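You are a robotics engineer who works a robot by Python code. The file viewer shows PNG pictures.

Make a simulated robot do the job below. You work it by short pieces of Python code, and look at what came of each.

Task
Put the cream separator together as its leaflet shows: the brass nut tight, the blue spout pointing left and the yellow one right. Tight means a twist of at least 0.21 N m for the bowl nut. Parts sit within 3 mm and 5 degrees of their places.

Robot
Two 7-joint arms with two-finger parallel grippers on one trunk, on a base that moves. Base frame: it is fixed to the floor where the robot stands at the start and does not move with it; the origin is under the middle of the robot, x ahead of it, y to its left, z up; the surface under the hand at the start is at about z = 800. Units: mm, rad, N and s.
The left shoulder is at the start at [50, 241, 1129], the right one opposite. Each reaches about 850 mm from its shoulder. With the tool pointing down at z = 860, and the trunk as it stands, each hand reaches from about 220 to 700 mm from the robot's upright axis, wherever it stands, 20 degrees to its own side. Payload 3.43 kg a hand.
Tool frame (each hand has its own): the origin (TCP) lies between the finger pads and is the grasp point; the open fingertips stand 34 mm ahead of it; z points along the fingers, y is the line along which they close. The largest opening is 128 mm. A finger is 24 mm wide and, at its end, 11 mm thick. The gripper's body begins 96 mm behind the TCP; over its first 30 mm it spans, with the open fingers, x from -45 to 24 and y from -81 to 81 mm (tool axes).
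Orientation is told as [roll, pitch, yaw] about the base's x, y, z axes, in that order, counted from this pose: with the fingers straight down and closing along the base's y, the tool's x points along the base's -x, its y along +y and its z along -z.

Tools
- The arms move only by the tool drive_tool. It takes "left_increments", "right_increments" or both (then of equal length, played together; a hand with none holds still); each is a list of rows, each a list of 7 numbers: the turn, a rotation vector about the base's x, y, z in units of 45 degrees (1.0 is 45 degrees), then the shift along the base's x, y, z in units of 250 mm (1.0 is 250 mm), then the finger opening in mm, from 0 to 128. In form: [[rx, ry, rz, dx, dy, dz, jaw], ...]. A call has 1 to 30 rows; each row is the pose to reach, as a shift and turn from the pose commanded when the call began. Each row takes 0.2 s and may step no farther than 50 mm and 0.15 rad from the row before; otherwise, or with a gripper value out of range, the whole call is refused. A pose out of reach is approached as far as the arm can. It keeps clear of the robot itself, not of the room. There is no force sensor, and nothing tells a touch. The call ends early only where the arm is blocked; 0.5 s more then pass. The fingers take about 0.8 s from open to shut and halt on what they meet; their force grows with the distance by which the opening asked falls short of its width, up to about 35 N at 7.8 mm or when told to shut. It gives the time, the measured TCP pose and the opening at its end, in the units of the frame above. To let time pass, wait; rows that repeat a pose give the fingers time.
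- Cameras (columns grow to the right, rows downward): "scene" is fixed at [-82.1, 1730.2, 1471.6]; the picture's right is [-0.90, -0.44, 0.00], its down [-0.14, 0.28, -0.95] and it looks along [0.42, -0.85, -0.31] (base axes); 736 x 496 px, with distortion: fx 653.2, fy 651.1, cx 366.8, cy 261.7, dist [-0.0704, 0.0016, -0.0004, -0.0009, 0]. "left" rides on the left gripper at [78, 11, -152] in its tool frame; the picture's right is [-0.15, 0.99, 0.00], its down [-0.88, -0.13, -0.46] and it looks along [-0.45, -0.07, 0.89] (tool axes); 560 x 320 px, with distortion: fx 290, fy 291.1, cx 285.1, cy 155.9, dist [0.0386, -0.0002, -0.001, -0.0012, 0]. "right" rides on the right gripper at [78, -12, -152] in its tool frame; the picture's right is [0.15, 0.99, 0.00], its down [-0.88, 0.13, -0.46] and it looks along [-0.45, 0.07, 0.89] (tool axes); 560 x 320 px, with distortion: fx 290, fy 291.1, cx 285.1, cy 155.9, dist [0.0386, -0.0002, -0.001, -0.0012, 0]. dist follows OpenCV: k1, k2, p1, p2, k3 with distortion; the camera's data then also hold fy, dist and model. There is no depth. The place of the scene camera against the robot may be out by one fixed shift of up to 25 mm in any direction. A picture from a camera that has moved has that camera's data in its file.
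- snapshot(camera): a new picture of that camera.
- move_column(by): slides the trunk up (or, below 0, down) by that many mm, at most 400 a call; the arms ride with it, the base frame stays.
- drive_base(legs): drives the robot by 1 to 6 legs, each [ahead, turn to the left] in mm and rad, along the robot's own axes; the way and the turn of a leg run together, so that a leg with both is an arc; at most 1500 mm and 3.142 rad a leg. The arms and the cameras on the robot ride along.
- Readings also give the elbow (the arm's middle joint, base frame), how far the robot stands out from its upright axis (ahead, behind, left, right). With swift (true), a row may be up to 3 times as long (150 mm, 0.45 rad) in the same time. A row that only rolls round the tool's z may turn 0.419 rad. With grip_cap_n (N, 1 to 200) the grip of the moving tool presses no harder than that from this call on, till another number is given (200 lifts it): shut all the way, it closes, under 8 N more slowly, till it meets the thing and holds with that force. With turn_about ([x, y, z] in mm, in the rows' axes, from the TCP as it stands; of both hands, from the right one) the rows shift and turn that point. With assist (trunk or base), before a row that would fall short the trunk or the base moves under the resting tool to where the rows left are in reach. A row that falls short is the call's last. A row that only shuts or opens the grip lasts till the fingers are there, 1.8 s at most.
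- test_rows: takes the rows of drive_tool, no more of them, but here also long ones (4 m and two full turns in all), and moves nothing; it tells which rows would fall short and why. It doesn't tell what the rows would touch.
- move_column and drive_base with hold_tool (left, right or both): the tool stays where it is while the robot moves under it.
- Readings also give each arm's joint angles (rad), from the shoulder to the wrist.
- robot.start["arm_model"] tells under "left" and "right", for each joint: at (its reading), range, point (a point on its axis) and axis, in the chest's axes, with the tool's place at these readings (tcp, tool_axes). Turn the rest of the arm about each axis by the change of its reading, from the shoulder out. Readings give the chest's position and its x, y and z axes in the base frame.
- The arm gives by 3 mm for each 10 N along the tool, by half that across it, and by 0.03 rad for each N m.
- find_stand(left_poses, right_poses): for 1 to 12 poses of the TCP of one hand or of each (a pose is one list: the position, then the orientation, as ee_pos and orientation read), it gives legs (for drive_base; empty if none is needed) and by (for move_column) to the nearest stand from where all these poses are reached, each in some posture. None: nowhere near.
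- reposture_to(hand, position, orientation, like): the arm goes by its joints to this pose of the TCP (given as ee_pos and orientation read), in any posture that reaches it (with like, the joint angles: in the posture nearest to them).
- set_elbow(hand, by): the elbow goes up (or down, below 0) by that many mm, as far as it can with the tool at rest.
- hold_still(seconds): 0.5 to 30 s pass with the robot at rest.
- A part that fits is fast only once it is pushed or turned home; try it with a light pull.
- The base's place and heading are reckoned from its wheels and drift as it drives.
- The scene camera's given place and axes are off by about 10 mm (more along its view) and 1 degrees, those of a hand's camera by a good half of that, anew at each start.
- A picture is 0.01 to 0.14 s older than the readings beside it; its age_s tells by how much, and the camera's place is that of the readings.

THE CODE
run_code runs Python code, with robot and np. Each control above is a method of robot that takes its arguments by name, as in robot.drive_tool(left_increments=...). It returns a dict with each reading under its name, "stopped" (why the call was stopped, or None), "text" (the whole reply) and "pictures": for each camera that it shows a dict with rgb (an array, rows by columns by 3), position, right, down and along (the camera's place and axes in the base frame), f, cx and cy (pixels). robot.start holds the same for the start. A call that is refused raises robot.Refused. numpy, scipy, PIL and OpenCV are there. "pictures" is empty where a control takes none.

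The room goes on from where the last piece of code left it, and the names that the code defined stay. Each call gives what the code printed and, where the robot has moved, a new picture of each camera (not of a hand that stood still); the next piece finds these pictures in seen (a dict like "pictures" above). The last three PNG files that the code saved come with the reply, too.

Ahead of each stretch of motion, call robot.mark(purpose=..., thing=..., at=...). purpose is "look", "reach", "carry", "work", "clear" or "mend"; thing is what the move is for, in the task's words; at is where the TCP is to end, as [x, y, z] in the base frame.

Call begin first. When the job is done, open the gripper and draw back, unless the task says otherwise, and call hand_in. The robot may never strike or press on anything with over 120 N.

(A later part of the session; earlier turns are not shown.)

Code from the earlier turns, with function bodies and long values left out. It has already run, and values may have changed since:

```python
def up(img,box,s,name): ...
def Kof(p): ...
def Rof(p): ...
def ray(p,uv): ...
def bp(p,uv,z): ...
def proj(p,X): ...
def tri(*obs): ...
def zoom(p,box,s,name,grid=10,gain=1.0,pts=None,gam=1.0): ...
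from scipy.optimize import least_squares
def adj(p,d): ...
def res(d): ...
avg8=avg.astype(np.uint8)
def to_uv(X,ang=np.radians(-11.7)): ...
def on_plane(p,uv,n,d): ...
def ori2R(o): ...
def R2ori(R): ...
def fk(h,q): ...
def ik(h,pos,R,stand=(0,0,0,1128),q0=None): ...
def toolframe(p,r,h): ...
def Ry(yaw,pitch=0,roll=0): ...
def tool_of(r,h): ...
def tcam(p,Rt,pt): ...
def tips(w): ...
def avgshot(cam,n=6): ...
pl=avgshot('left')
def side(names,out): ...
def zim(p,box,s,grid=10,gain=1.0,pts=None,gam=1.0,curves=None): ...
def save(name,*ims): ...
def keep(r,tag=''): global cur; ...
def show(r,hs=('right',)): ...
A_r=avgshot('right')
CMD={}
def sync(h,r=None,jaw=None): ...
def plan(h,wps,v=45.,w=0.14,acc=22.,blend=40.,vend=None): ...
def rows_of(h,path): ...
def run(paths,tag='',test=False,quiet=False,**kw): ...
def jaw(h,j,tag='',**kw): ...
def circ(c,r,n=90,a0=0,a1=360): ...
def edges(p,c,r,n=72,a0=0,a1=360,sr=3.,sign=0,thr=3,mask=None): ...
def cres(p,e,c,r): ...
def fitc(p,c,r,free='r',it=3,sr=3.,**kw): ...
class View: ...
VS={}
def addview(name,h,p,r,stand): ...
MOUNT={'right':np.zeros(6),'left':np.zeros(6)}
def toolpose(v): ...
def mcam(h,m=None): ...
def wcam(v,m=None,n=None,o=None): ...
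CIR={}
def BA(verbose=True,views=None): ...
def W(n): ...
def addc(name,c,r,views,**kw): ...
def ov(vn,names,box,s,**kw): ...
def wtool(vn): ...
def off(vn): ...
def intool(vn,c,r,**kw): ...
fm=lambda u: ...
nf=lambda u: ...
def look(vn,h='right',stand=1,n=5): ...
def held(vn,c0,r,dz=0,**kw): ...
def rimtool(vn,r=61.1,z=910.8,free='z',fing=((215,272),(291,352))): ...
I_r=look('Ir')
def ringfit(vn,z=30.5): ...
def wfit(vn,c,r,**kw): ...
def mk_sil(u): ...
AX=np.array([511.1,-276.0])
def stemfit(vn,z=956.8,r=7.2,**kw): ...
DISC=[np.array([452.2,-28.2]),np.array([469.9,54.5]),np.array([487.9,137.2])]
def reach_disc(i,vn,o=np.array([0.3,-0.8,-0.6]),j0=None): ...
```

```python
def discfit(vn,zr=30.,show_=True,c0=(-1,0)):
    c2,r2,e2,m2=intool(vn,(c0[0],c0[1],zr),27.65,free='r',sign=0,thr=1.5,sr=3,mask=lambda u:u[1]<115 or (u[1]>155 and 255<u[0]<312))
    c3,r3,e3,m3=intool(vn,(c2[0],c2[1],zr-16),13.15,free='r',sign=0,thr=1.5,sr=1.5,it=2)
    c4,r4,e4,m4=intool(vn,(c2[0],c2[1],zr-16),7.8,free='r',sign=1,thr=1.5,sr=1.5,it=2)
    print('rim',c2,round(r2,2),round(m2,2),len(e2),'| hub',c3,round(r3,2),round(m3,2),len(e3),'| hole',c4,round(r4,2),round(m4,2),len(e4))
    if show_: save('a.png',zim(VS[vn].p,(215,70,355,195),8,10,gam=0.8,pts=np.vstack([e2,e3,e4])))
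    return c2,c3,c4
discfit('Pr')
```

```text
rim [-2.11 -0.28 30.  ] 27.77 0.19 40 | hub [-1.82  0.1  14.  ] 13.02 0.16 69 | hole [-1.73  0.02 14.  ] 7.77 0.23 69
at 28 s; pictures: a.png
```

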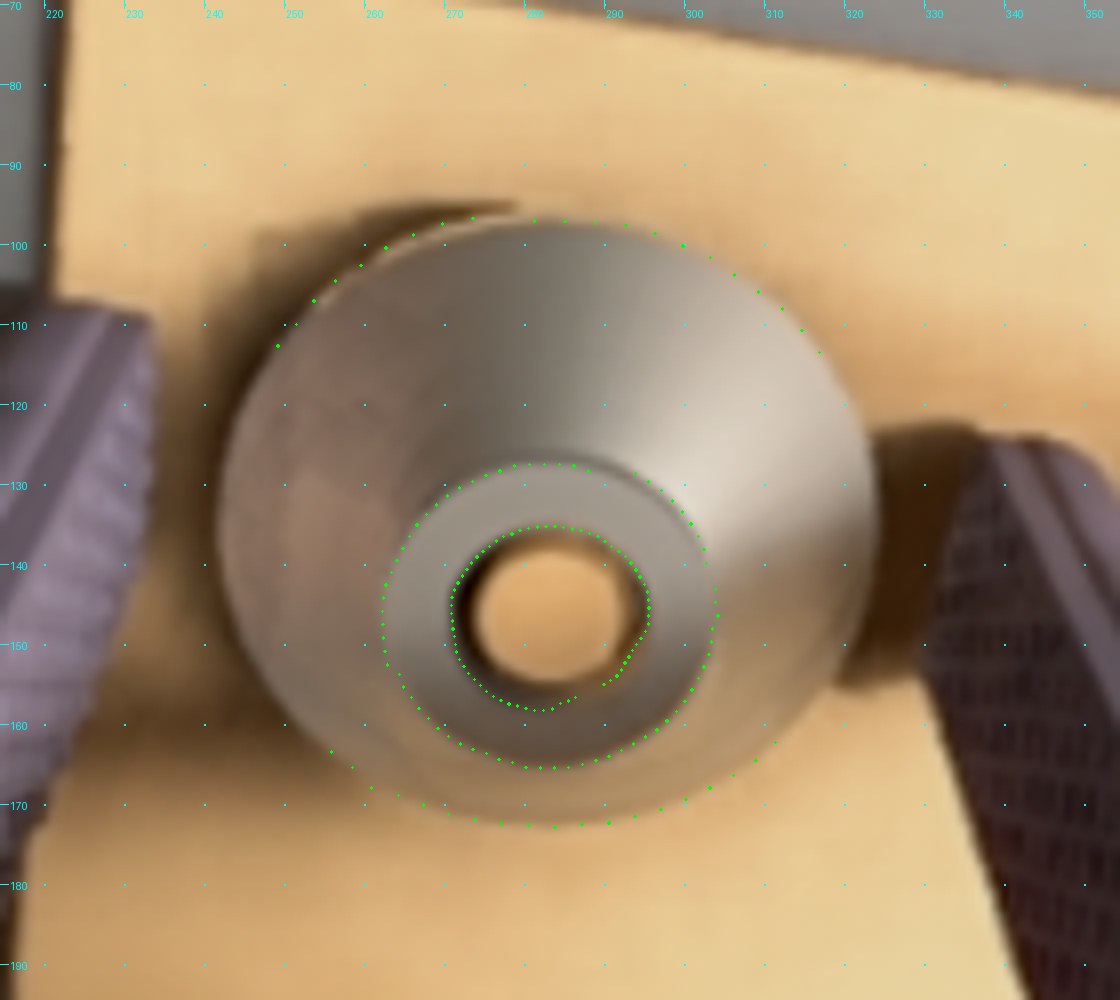

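```python
r=jaw('right',0,'grip_d1',grip_cap_n=18)
look('Qr');c2,c3,c4=discfit('Qr',c0=(-2,0))
```

```text
t 29.3 stopped None base [158.6, 20.7, 0.232] chest [163.4, 19.6, 1130.3]
right [450.5, -27.3, 846.4] [0.001, 0.001, -0.204] 54.3 q [1.916, 0.513, -2.094, 2.4, -1.62, 1.117, -0.887] elb [556.6, -277.2, 1214.8]
  meas-cmd right [-1.4  0.1  0.8] [0.0012, 0.0008, 0.0054]
rim [-2.15 -0.07 30.  ] 27.8 0.19 40 | hub [-1.9   0.25 14.  ] 13.02 0.14 70 | hole [-1.78  0.14 14.  ] 7.76 0.21 65
at 29 s; pictures: scene, right, a.png
```

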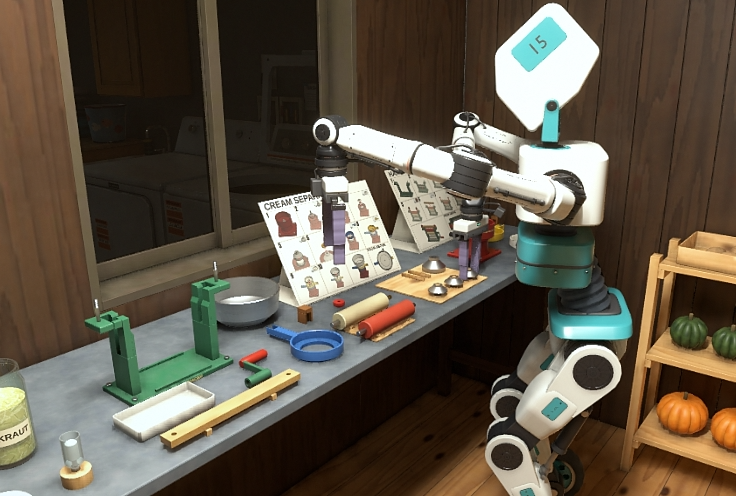

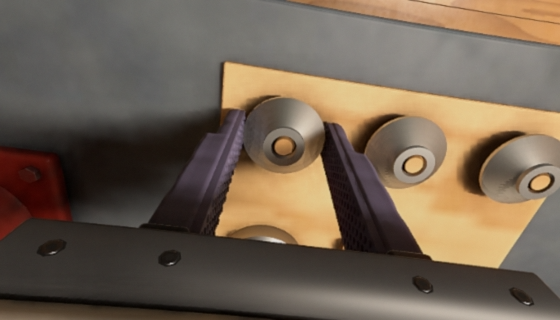

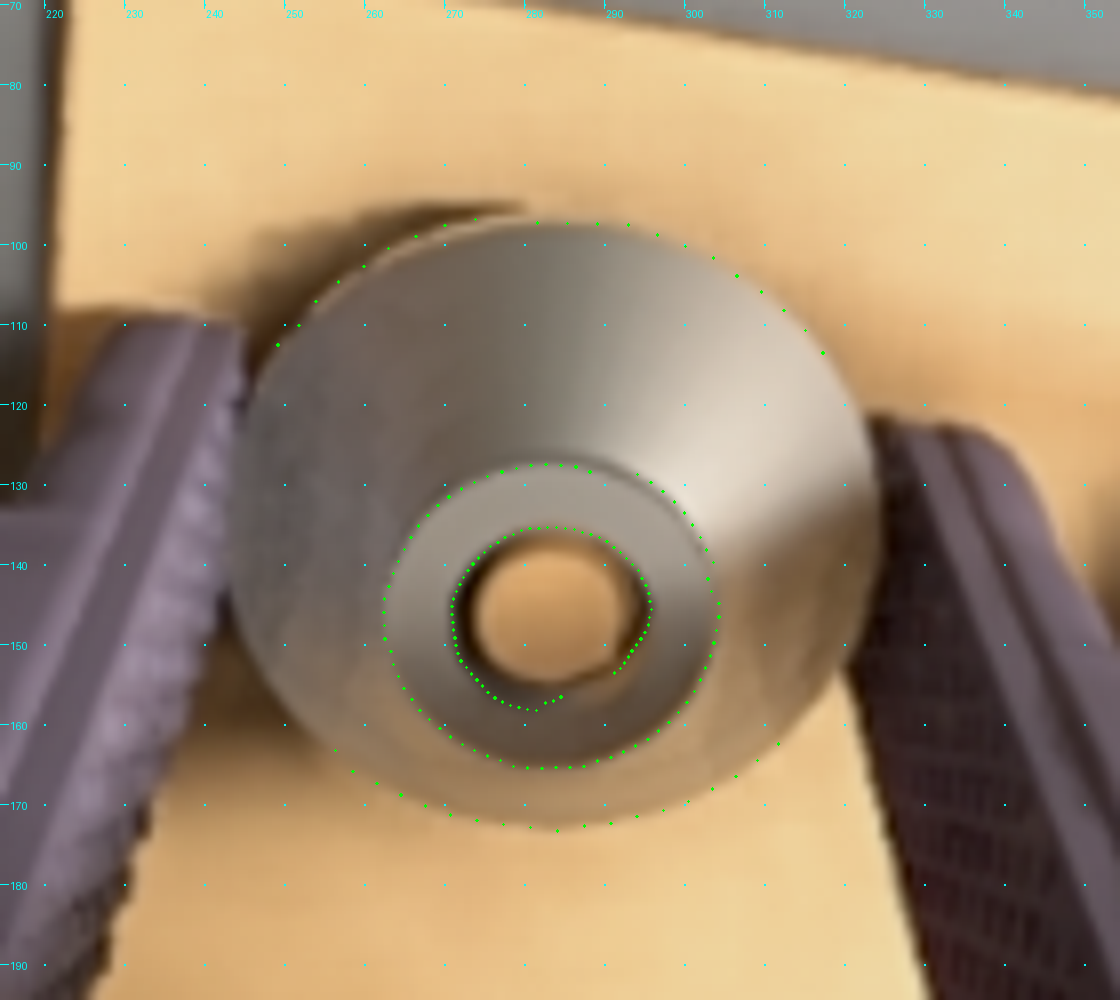

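```python
STEM=956.9
def carry_disc(i,vn,hub,o=np.array([0.3,0.8,-0.4])):
    Rp=Ry(-12);tg=np.r_[AX,STEM+hub[2]+3.5+5]-Rp@np.array([hub[0],hub[1],0])-o
    robot.mark(purpose='carry',thing='disc %d'%(i+1),at=[AX[0],AX[1],940])
    p=CMD['right']['p']
    path=plan('right',[(p+[0,0,85],None,0),((522,-150,1008),Rp,0),(np.r_[tg[:2],1015],None,0),(tg,None,0,18)],blend=[50,60,16])
    t=robot.test_rows(right_increments=rows_of('right',path))['text'];print(t)
    if 'every row' not in t: return
    run({'right':path},vn);look(vn)
def rimref(vn,half=27,draw=None):
    """housing axis in tool coordinates from the rim's silhouette"""
    cam=W(vn)
    lx=283-(half+20)*1.75;rx=283+(half+20)*1.75
    def mk(u):
        if u[1]>165 and 262<u[0]<305: return True
        if u[0]>335 and 72<u[1]<125: return True
        if u[0]<228 and 52<u[1]<105: return True
        return False
    cc,rr,e,m=fitc(cam,(AX[0],AX[1],CIR['rim_o']['c'][2]),CIR['rim_o']['r'],free='',n=160,sr=3.5,mask=mk)
    return cc,e,m
carry_disc(0,'Rr',c3)
c2,c3,c4=discfit('Rr',c0=(-2,0),show_=False)
cc,e,m=rimref('Rr');print('rim',cc,m,len(e),'off',off('Rr')[0])
save('a.png',zim(VS['Rr'].p,(190,10,380,200),7,10,gam=0.7,pts=e))
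```

```text
every row is in reach
t 32.2 stopped None base [158.6, 20.7, 0.232] chest [162.2, 19.4, 1130.0]
right [506.3, -278.7, 980.0] [0.004, 0.001, -0.213] 54.1 q [2.293, 1.655, -1.901, 2.368, -1.321, 1.88, -1.936] elb [336.0, -504.8, 1120.0]
  meas-cmd right [-2.59 -2.05  0.2 ] [0.0041, 0.0001, -0.0036]
rim [-2.58  0.17 30.  ] 27.75 0.12 41 | hub [-2.01  0.31 14.  ] 13.01 0.15 65 | hole [-2.11  0.21 14.  ] 7.83 0.12 65
rim [ 510.18 -276.87  912.41] 0.11078629036526083 50 off [-1.88 -1.76 -0.46]
at 32 s; pictures: scene, right, a.png
```

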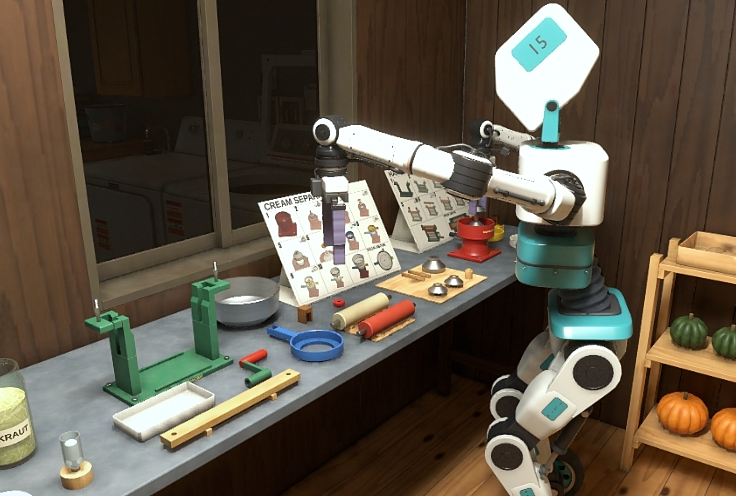

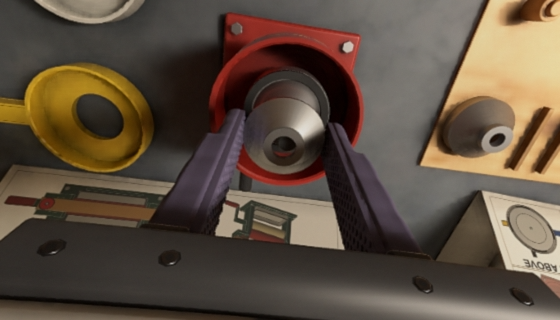

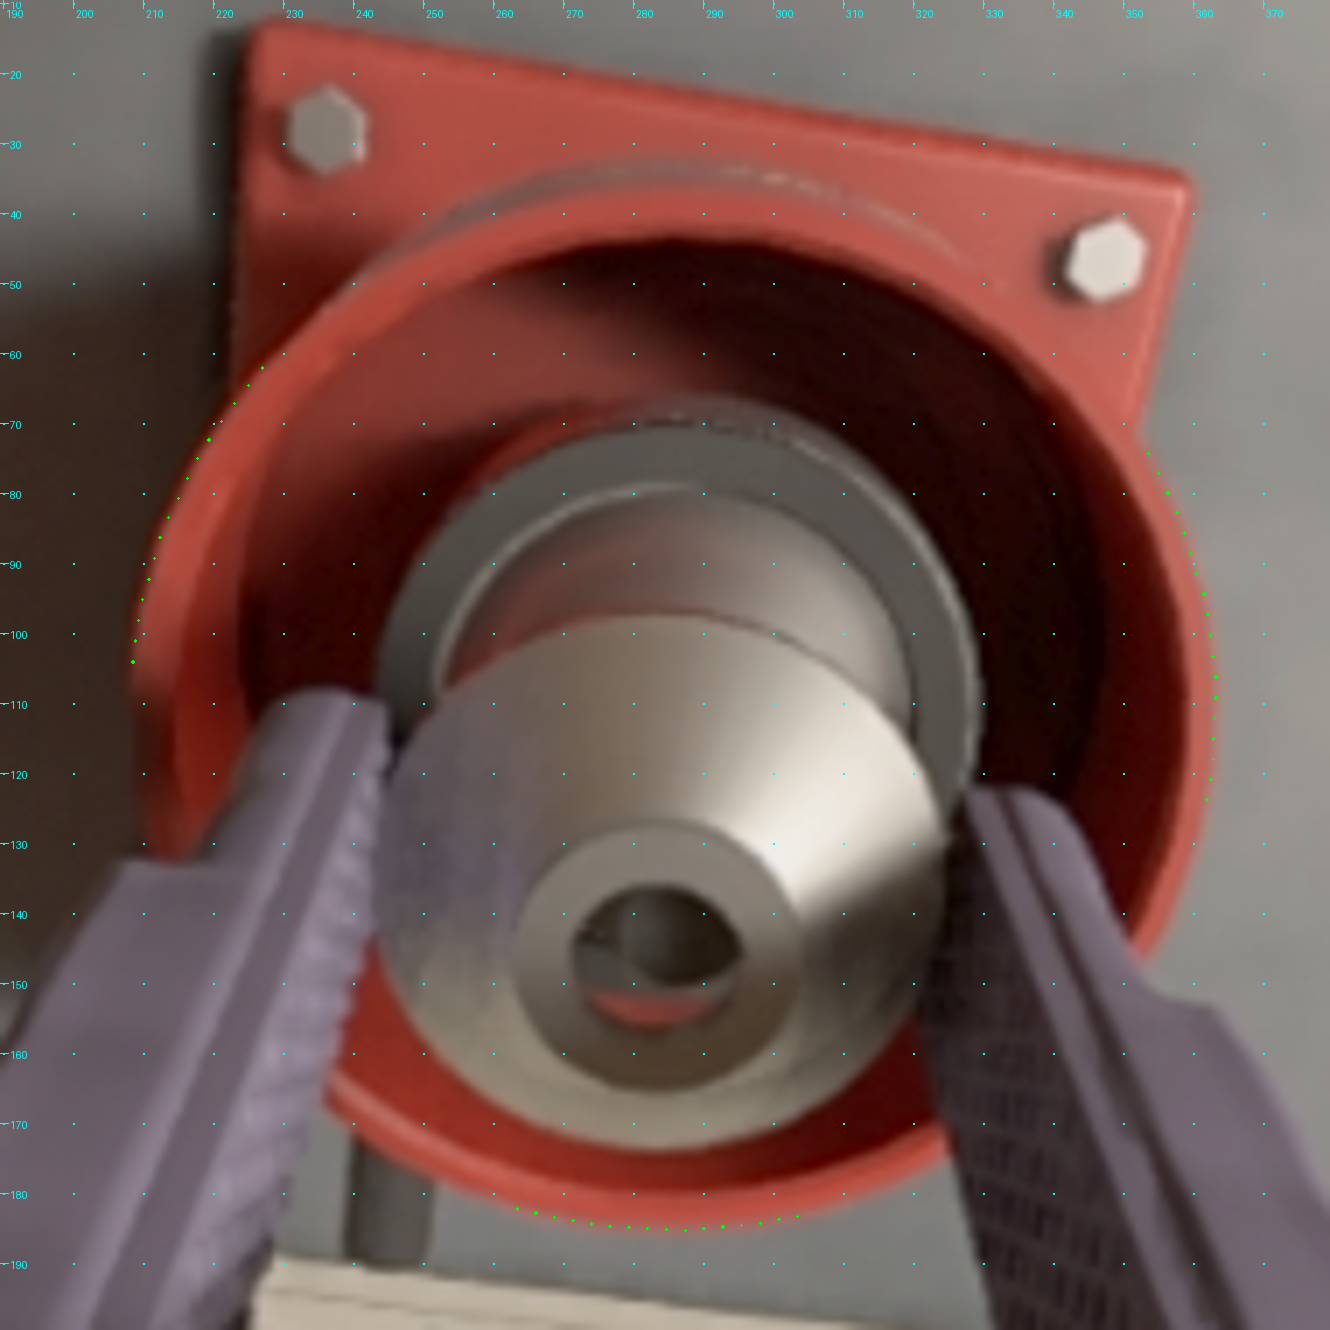

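```python
def axis_shift(vn,hub):
    cc,e,m=rimref(vn);Rt,pt=wtool(vn);d=np.r_[cc[:2]+[-0.3,0],0]-(pt+Rt@np.array(hub));d[2]=0;print(vn,'shift',d,'rim res',round(m,2),len(e),'tool z',pt[2]);return d,pt
d,pt=axis_shift('Rr',(c3+c4)/2)
p=CMD['right']['p']+d
r=run({'right':plan('right',[(p+[0,0,-2],None,0),(p+[0,0,-14],None,0,5)],v=5,blend=1.5)},'d1_in')
look('Sr');c2,c3,c4=discfit('Sr',c0=(-2,0),show_=False);axis_shift('Sr',c3);print(r['chest axes'])
save('a.png',zim(VS['Sr'].p,(215,60,355,195),7,10,gam=0.7))
```

```text
Rr shift [0.8  1.71 0.  ] rim res 0.11 50 tool z 979.3426058875145
t 33.4 stopped None base [158.6, 20.7, 0.232] chest [162.3, 19.4, 1130.0]
right [508.1, -275.8, 963.9] [0.004, 0.002, -0.215] 54.1 q [2.257, 1.662, -1.925, 2.384, -1.365, 1.836, -1.939] elb [334.4, -506.6, 1115.8]
  meas-cmd right [-1.59 -0.86 -1.9 ] [0.0043, 0.0011, -0.0056]
rim [-2.6   0.18 30.  ] 27.74 0.11 41 | hub [-1.99  0.3  14.  ] 13.01 0.14 66 | hole [-2.16  0.32 14.  ] 8.14 0.16 60
Sr shift [ 0.01 -0.6   0.  ] rim res 0.26 50 tool z 964.0467442284931
[[0.9736, 0.2281, 0.0], [-0.2281, 0.9736, 0.0], [0.0, 0.0, 1.0]]
at 33 s; pictures: scene, right, a.png
```

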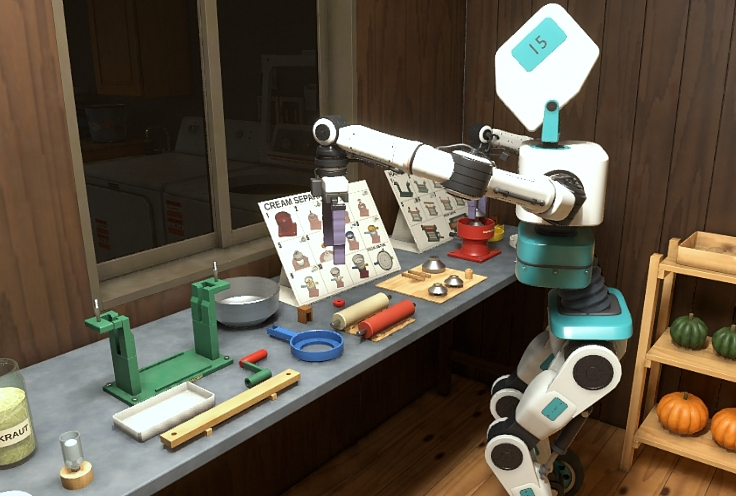

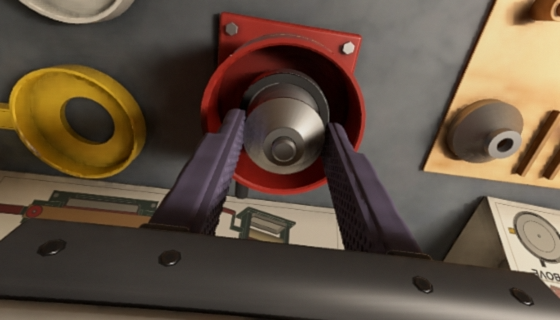

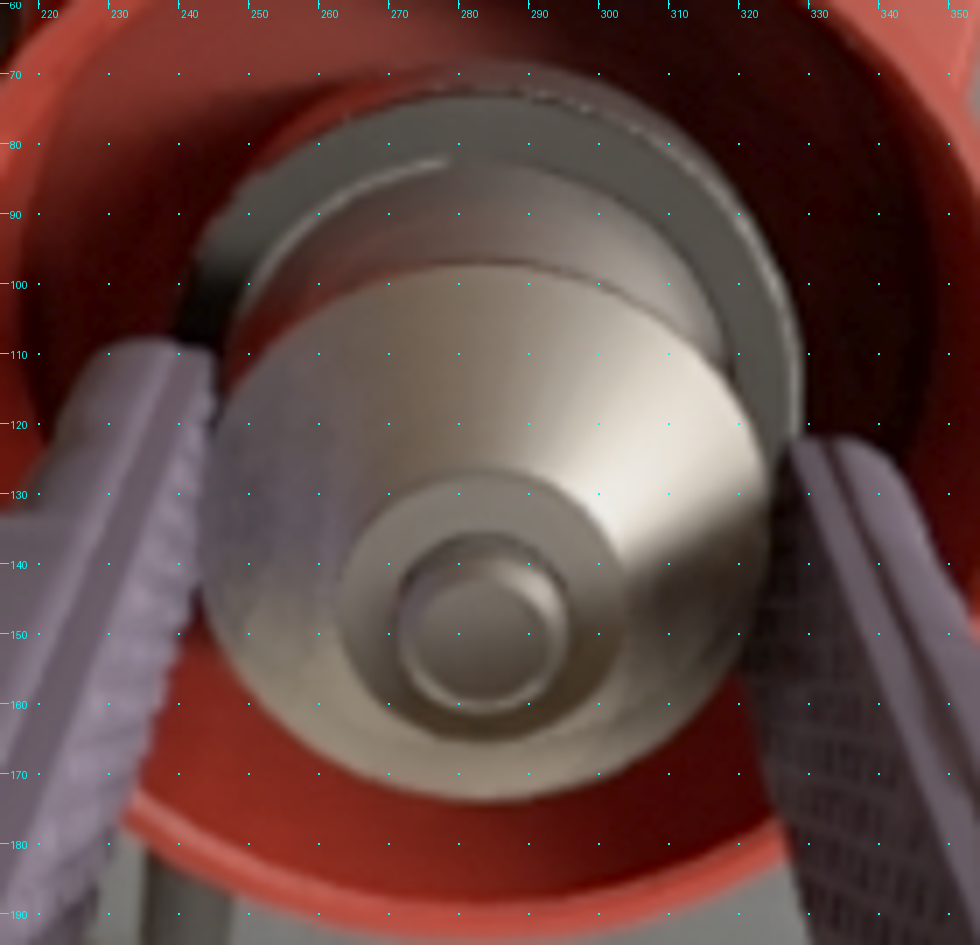

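```python
def drop_disc(vn,z,zt):
    p=CMD['right']['p'].copy();p[2]+=z-zt
    path=plan('right',[(p,None,0)],v=12)
    path+=[(path[-1][0],path[-1][1],0),(path[-1][0],path[-1][1],68)]
    r=run({'right':path},vn);look(vn);print(r['chest axes'])
    cc,e,m=rimref(vn);cam=W(vn);print('rim',cc,'tool',wtool(vn)[1])
    return cc
cc=drop_disc('Tr',939.3,964.0)
def seatfit(vn,cc,zt):
    cam=W(vn);c=np.r_[cc[:2],zt]
    e=edges(cam,c,13.05,sr=4,thr=1.5,mask=None,a0=80,a1=260)
    e2=edges(cam,np.r_[cc[:2],zt-16],27.7,sr=4,thr=1.5,a0=100,a1=240)
    s=least_squares(lambda z:cres(cam,e,np.r_[cc[:2],z[0]],13.05),[zt],loss='soft_l1',f_scale=.3)
    print('hub top z (on axis)',s.x,np.median(np.abs(s.fun)),len(e))
    save('a.png',zim(VS[vn].p,(215,60,355,195),8,10,gam=0.7,pts=np.vstack([proj(cam,circ(np.r_[cc[:2],s.x[0]],13.05,36)),proj(cam,circ(np.r_[cc[:2],s.x[0]-16],27.7,48))])))
seatfit('Tr',cc,916)
```

```text
t 34.6 stopped None base [158.6, 20.7, 0.232] chest [162.2, 19.4, 1130.0]
right [508.9, -275.4, 942.3] [0.004, 0.002, -0.213] 68.0 q [2.199, 1.681, -1.962, 2.4, -1.438, 1.777, -1.955] elb [327.9, -509.1, 1114.0]
  meas-cmd right [-0.79 -0.46  1.2 ] [0.0043, 0.0011, -0.0036]
[[0.9736, 0.2281, 0.0], [-0.2281, 0.9736, 0.0], [0.0, 0.0, 1.0]]
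rim [ 510.84 -276.49  912.41] tool [ 509.11 -275.48  941.27]
hub top z (on axis) [917.9] 1.094970961859869 71
at 35 s; pictures: scene, right, a.png
```

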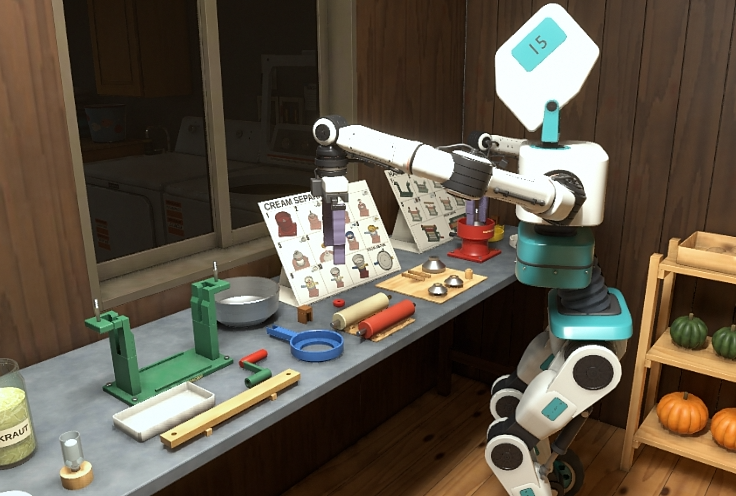

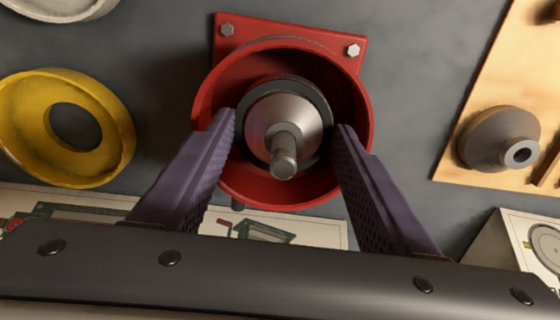

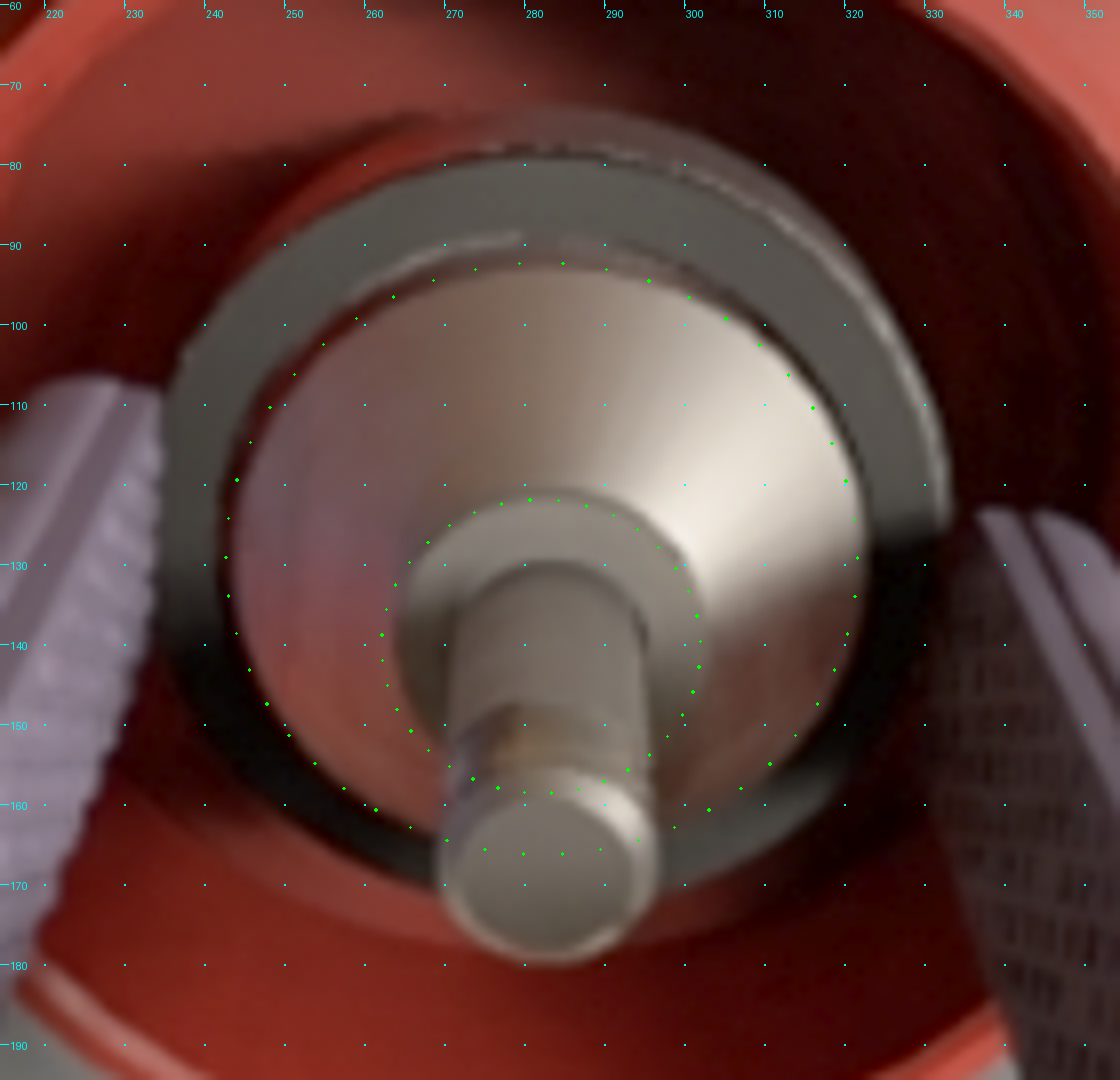

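```python
def reach_disc(i,vn,o=np.array([0.0,-0.3,-0.2])):
    tg=np.r_[DISC[i],845.0]-o
    robot.mark(purpose='reach',thing='disc %d'%(i+1),at=tg.tolist())
    p=CMD['right']['p']
    path=plan('right',[(np.r_[p[:2],1018],None,68),((520,-120,1000),Ry(-12),68),(tg+[0,0,70],Ry(-12),68),(tg,None,None,25)],blend=[22,70,40])
    t=robot.test_rows(right_increments=rows_of('right',path))['text'];print(t)
    if 'every row' not in t: return
    run({'right':path},vn);look(vn);Rt,pt=wtool(vn);print('off',off(vn)[0])
    return discfit(vn,zr=pt[2]-816,c0=(Rt.T@(np.r_[DISC[i],816]-pt))[:2])
robot.mark(purpose='clear',thing='disc 1',at=[509,-275,1018])
c2,c3,c4=reach_disc(1,'Ur')
```

```text
every row is in reach
t 38.0 stopped None base [158.6, 20.7, 0.232] chest [162.3, 19.4, 1130.4]
right [470.7, 52.3, 844.9] [0.004, 0.002, -0.213] 68.0 q [1.909, 0.253, -2.053, 2.126, -1.477, 1.07, -0.932] elb [562.5, -197.0, 1223.8]
  meas-cmd right [ 0.8 -2.5 -0.3] [0.0043, 0.0011, -0.0036]
off [ 0.76 -2.37 -0.89]
rim [ 0.37  1.55 28.31] 27.9 0.29 42 | hub [ 0.76  1.89 12.31] 13.04 0.13 68 | hole [ 1.26  2.07 12.31] 7.59 0.2 72
at 38 s; pictures: scene, right, a.png
```

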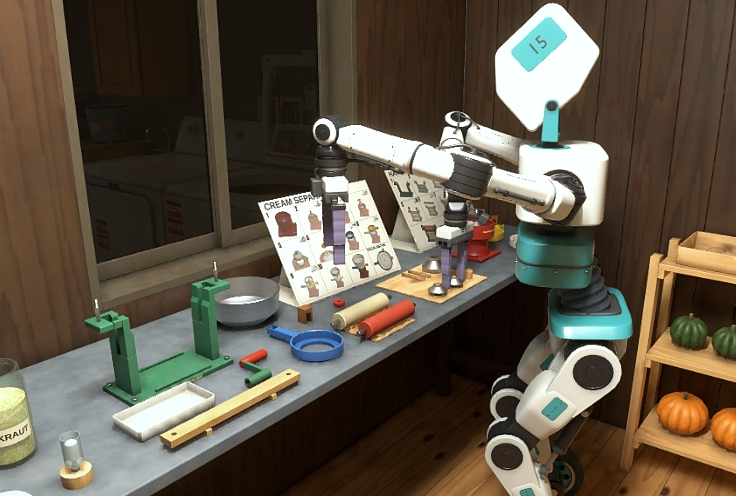

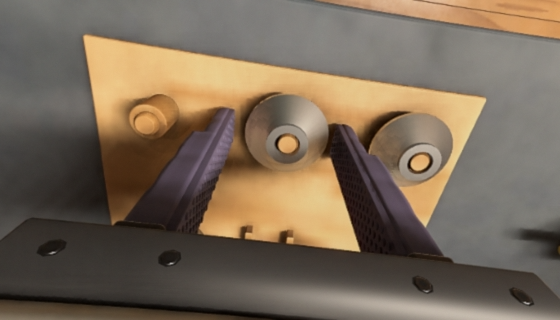

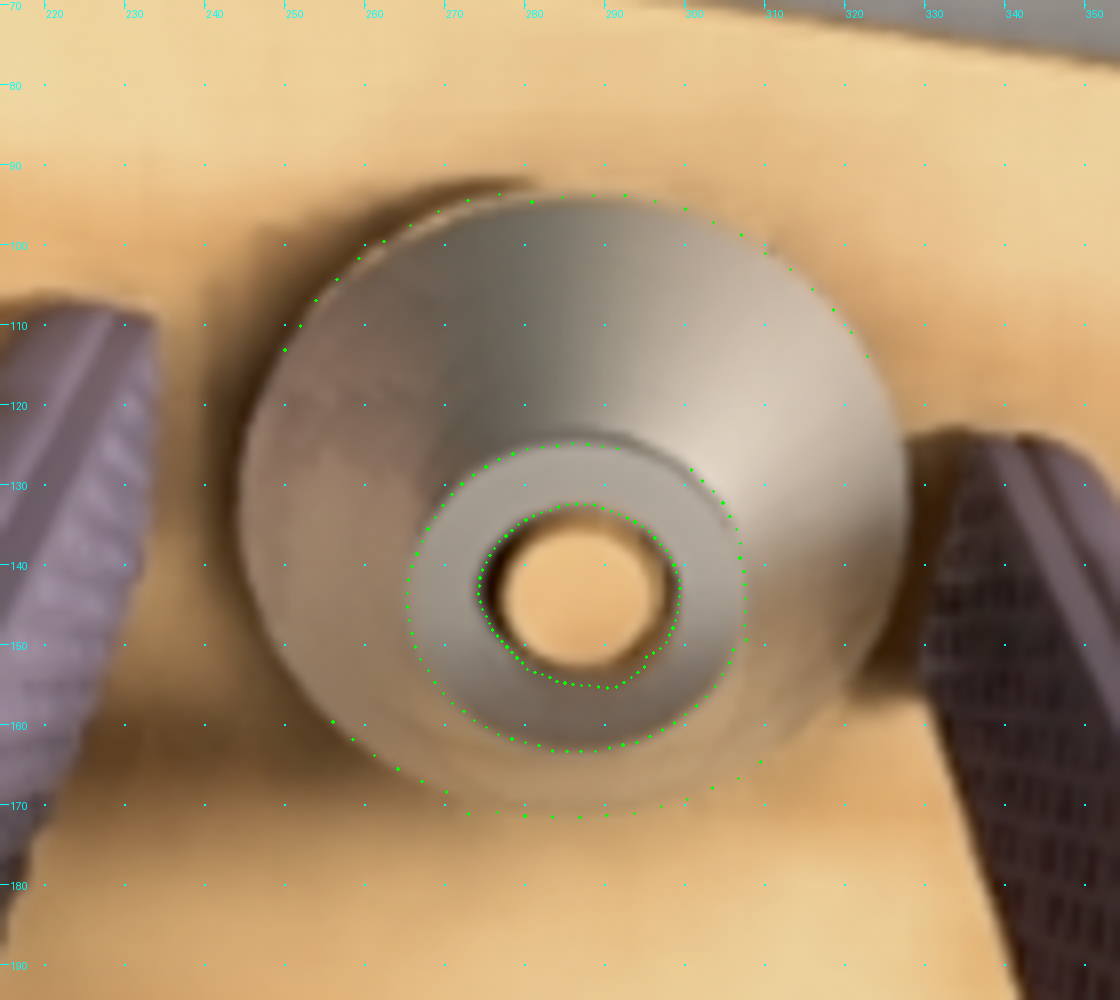

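```python
def grip_disc(vn0,vn,c3):
    Rt,pt=wtool(vn0);c=CMD['right'];d=Rt@np.array([0,c3[1]-0.2,0]);d[2]=np.clip(845.7-pt[2],-1.5,1.5)
    rows=[(c['p']+d,c['R'],68)] if np.abs(d).max()>1 else []
    pp=rows[0][0] if rows else c['p']
    run({'right':rows+[(pp,c['R'],0)]},vn);look(vn);Rt,pt=wtool(vn)
    return discfit(vn,zr=pt[2]-816,c0=(c3[0],0.2),show_=False)
c2,c3,c4=grip_disc('Ur','Vr',c3)
assert 52<cur['right_gripper_width']<57 and abs(c3[0])<4
carry_disc(1,'Wr',c3,o=np.array([-0.8,-0.3,-0.4]))
zr=c2[2]
c2,c3,c4=discfit('Wr',zr=zr,c0=c3[:2],show_=False)
d,pt=axis_shift('Wr',(c3+c4)/2)
save('a.png',zim(VS['Wr'].p,(215,60,355,195),7,10,gam=0.7))
```

```text
t 39.4 stopped None base [158.6, 20.7, 0.232] chest [162.2, 19.4, 1130.4]
right [470.4, 55.4, 845.6] [0.004, 0.002, -0.213] 54.5 q [1.911, 0.25, -2.046, 2.121, -1.468, 1.075, -0.935] elb [558.7, -193.6, 1222.7]
  meas-cmd right [ 0.15 -1.05 -0.99] [0.0043, 0.0011, -0.0036]
rim [ 0.48 -0.18 29.26] 27.69 0.23 39 | hub [ 0.96  0.11 13.26] 12.97 0.14 70 | hole [ 1.76  0.02 13.26] 7.26 0.24 72
every row is in reach
t 42.6 stopped None base [158.6, 20.7, 0.232] chest [162.4, 19.8, 1127.0]
right [513.4, -277.3, 980.4] [0.002, 0.002, -0.213] 54.5 q [2.276, 1.634, -1.89, 2.347, -1.323, 1.871, -1.941] elb [340.6, -503.6, 1122.1]
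  meas-cmd right [ 0.59 -1.29  1.34] [0.0024, 0.0015, -0.0036]
rim [ 0.32  0.18 29.26] 27.75 0.15 42 | hub [ 0.88  0.21 13.26] 12.96 0.11 68 | hole [ 0.78  0.2  13.26] 7.79 0.19 62
Wr shift [-1.95  0.57  0.  ] rim res 0.19 51 tool z 980.399103208203
at 43 s; pictures: scene, right, a.png
```

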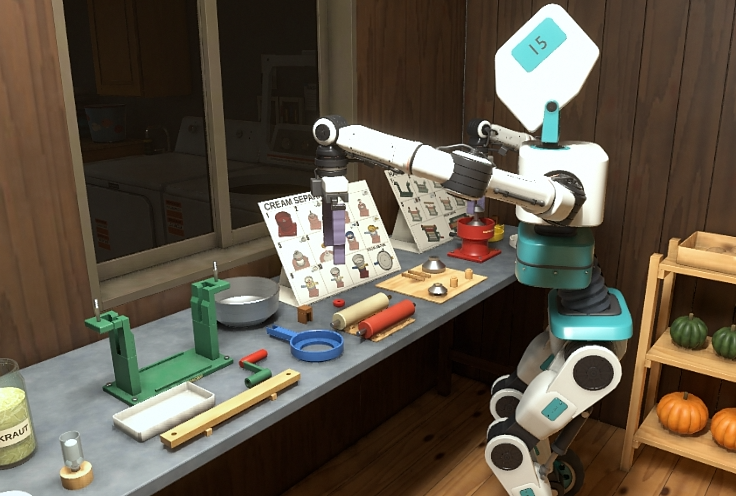

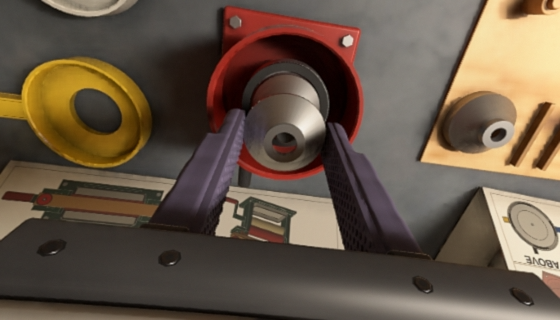

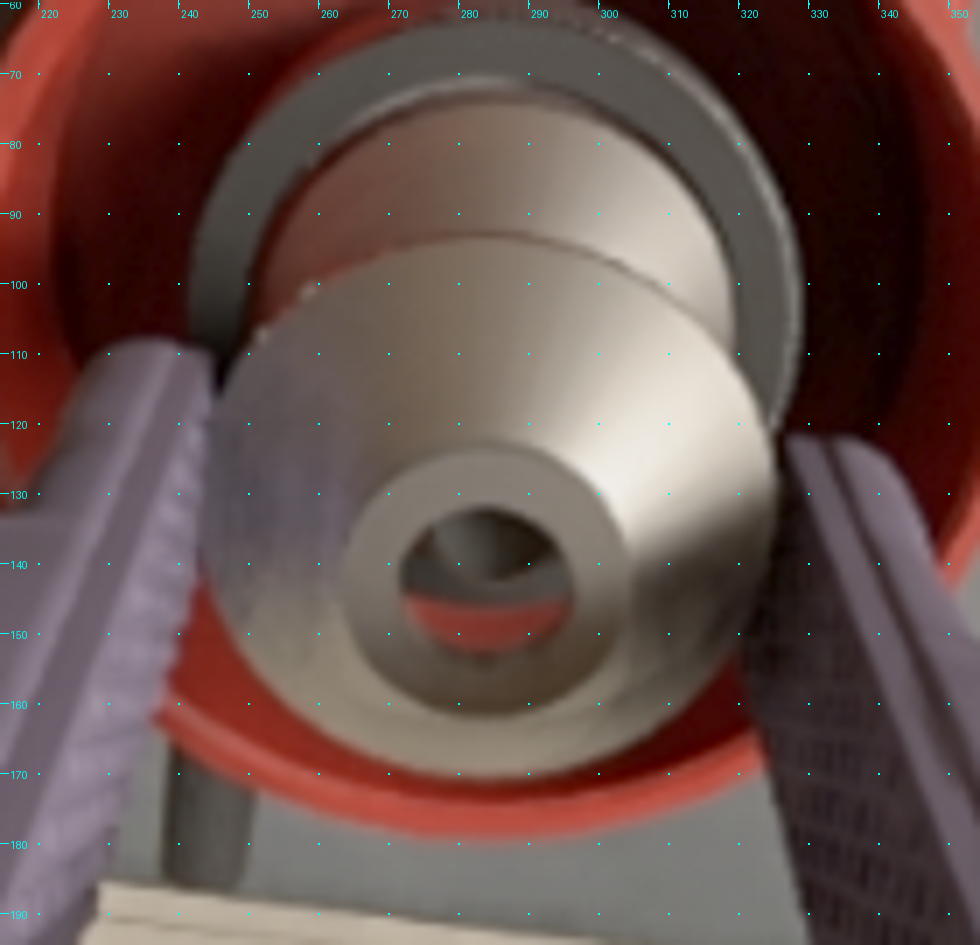

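```python
def thread_on(vn,d,pt,hub,zr):
    p=CMD['right']['p']+d;dz=(STEM+hub[2]-6)-pt[2]
    r=run({'right':plan('right',[(p+[0,0,-2],None,0),(p+[0,0,dz],None,0,5)],v=5,blend=1.5)},vn)
    look(vn);c2,c3,c4=discfit(vn,zr=zr,c0=hub[:2],show_=False);d2,pt2=axis_shift(vn,c3);print(r['chest axes'])
    ok=abs(pt2[2]-pt[2]-dz)<2.8 and np.linalg.norm(c3[:2]-hub[:2])<0.6 and abs(r['chest axes'][0][2])<0.00035
    print('ok',ok,pt2[2]-pt[2]-dz);return ok,pt2,d2
ok,pt2,d2=thread_on('Xr',d,pt,c3,zr)
save('b.png',zim(VS['Xr'].p,(215,60,355,195),5,10,gam=0.7))
if ok:
    cc=drop_disc('Yr',939.5,pt2[2]);seatfit('Yr',cc,920.5)
```

```text
t 43.7 stopped None base [158.6, 20.7, 0.232] chest [162.4, 19.8, 1127.0]
right [509.3, -277.6, 962.2] [0.004, 0.002, -0.213] 54.5 q [2.238, 1.663, -1.913, 2.377, -1.372, 1.833, -1.95] elb [334.2, -509.8, 1115.0]
  meas-cmd right [-1.57 -2.16 -0.63] [0.0043, 0.0011, -0.0036]
rim [ 0.35  0.32 29.26] 27.75 0.18 40 | hub [ 0.93  0.21 13.26] 12.96 0.13 68 | hole [-0.    0.47 13.26] 8.59 0.23 48
Xr shift [1.22 0.54 0.  ] rim res 0.08 49 tool z 962.307249304519
[[0.9736, 0.2281, 0.0], [-0.2281, 0.9736, 0.0], [0.0, 0.0, 1.0]]
ok True -1.8576282498366936
t 45.1 stopped None base [158.6, 20.7, 0.232] chest [162.3, 19.8, 1127.0]
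right [510.3, -276.1, 939.1] [0.002, 0.001, -0.213] 68.1 q [2.182, 1.681, -1.948, 2.4, -1.442, 1.773, -1.957] elb [328.0, -507.6, 1110.8]
  meas-cmd right [-0.57 -0.66 -0.92] [0.0022, 0.0006, -0.0036]
[[0.9736, 0.2281, 0.0], [-0.2281, 0.9736, 0.0], [0.0, 0.0, 1.0]]
rim [ 511.15 -276.52  912.41] tool [ 510.01 -276.07  938.64]
hub top z (on axis) [921.82] 0.5935809890771392 71
at 45 s; pictures: scene, right, b.png, a.png
```

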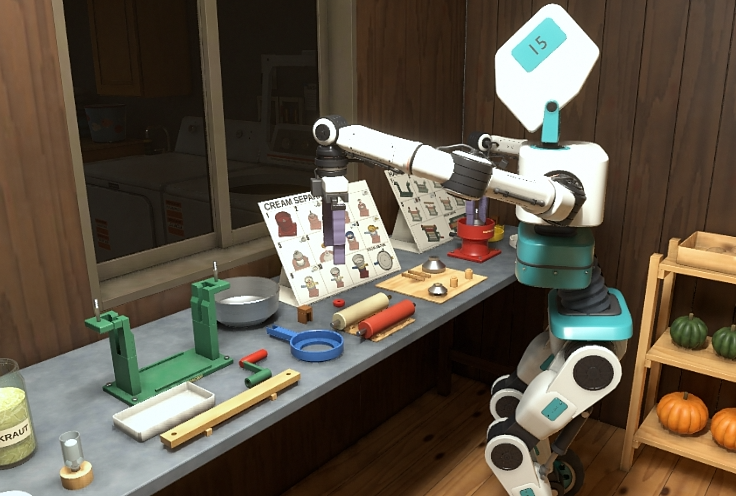

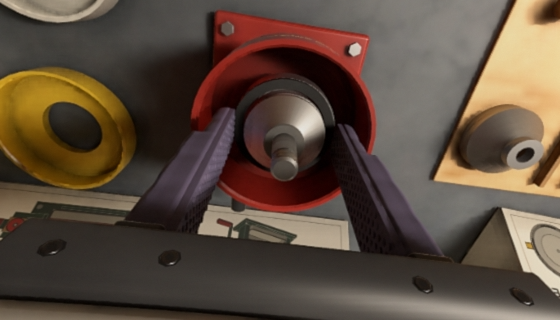

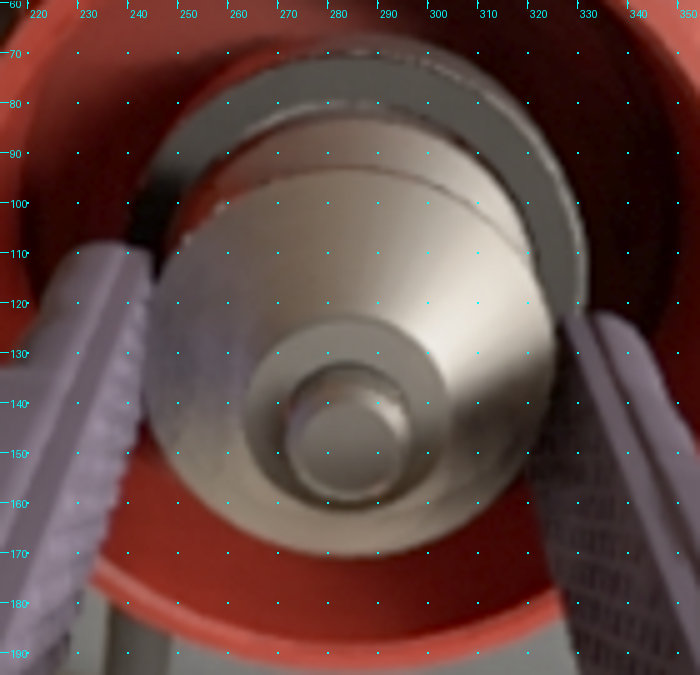

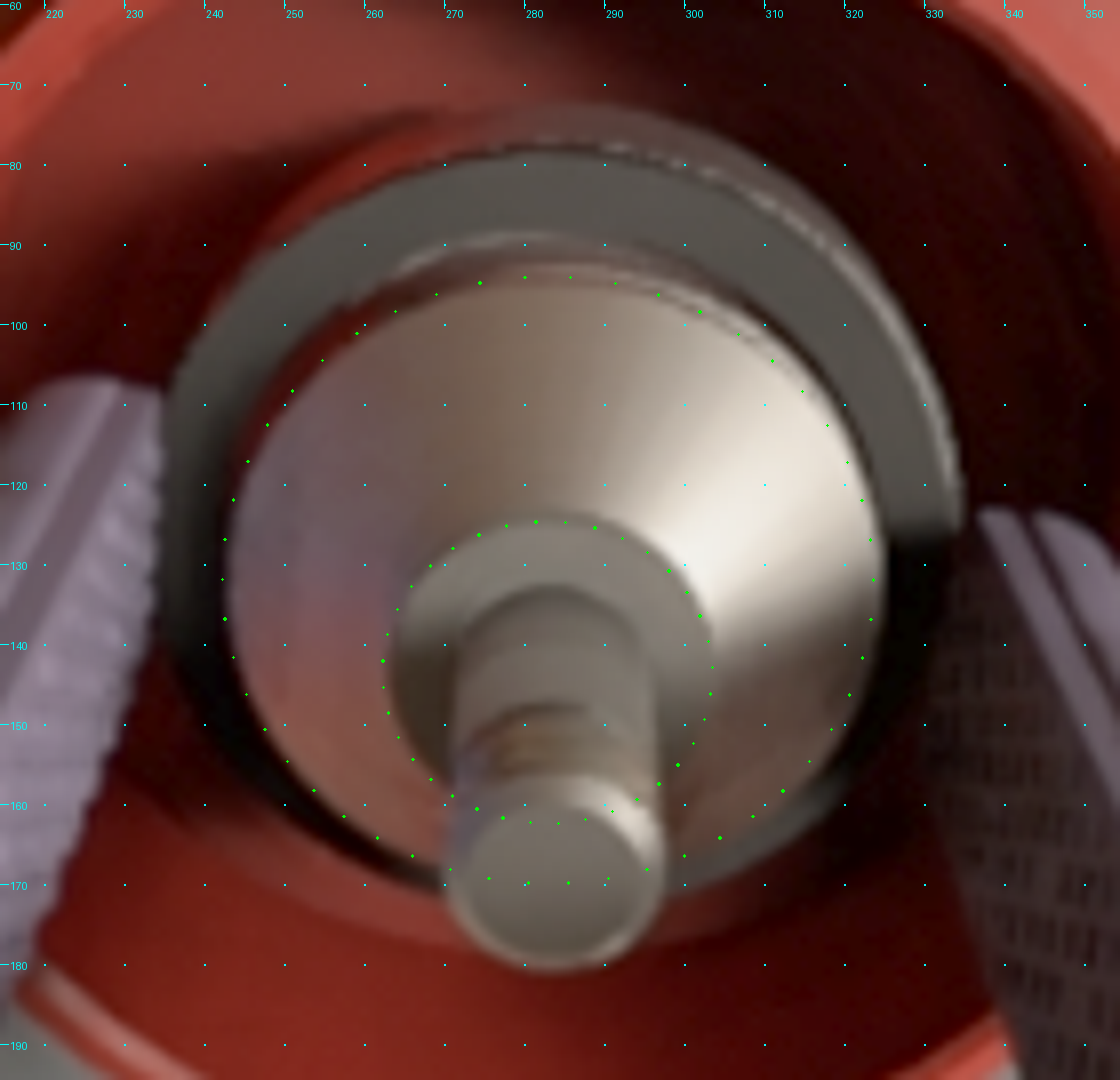

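```python
robot.mark(purpose='clear',thing='disc 2',at=[510,-276,1018])
c2,c3,c4=reach_disc(2,'Zr',o=np.array([0.2,-1.3,-0.6]))
```

```text
every row is in reach
t 48.7 stopped None base [158.6, 20.7, 0.232] chest [162.0, 19.0, 1131.7]
right [485.5, 137.8, 845.2] [0.002, 0.001, -0.213] 68.1 q [1.874, 0.016, -2.004, 1.806, -1.346, 1.098, -1.031] elb [555.3, -122.2, 1214.4]
  meas-cmd right [-2.2 -0.7 -0.4] [0.0022, 0.0006, -0.0036]
off [-1.95 -1.09 -0.56]
rim [-2.53 -0.12 29.04] 27.66 0.34 41 | hub [-2.25  0.23 13.04] 13.0 0.13 66 | hole [-2.19  0.31 13.04] 7.83 0.09 65
at 49 s; pictures: scene, right, a.png
```

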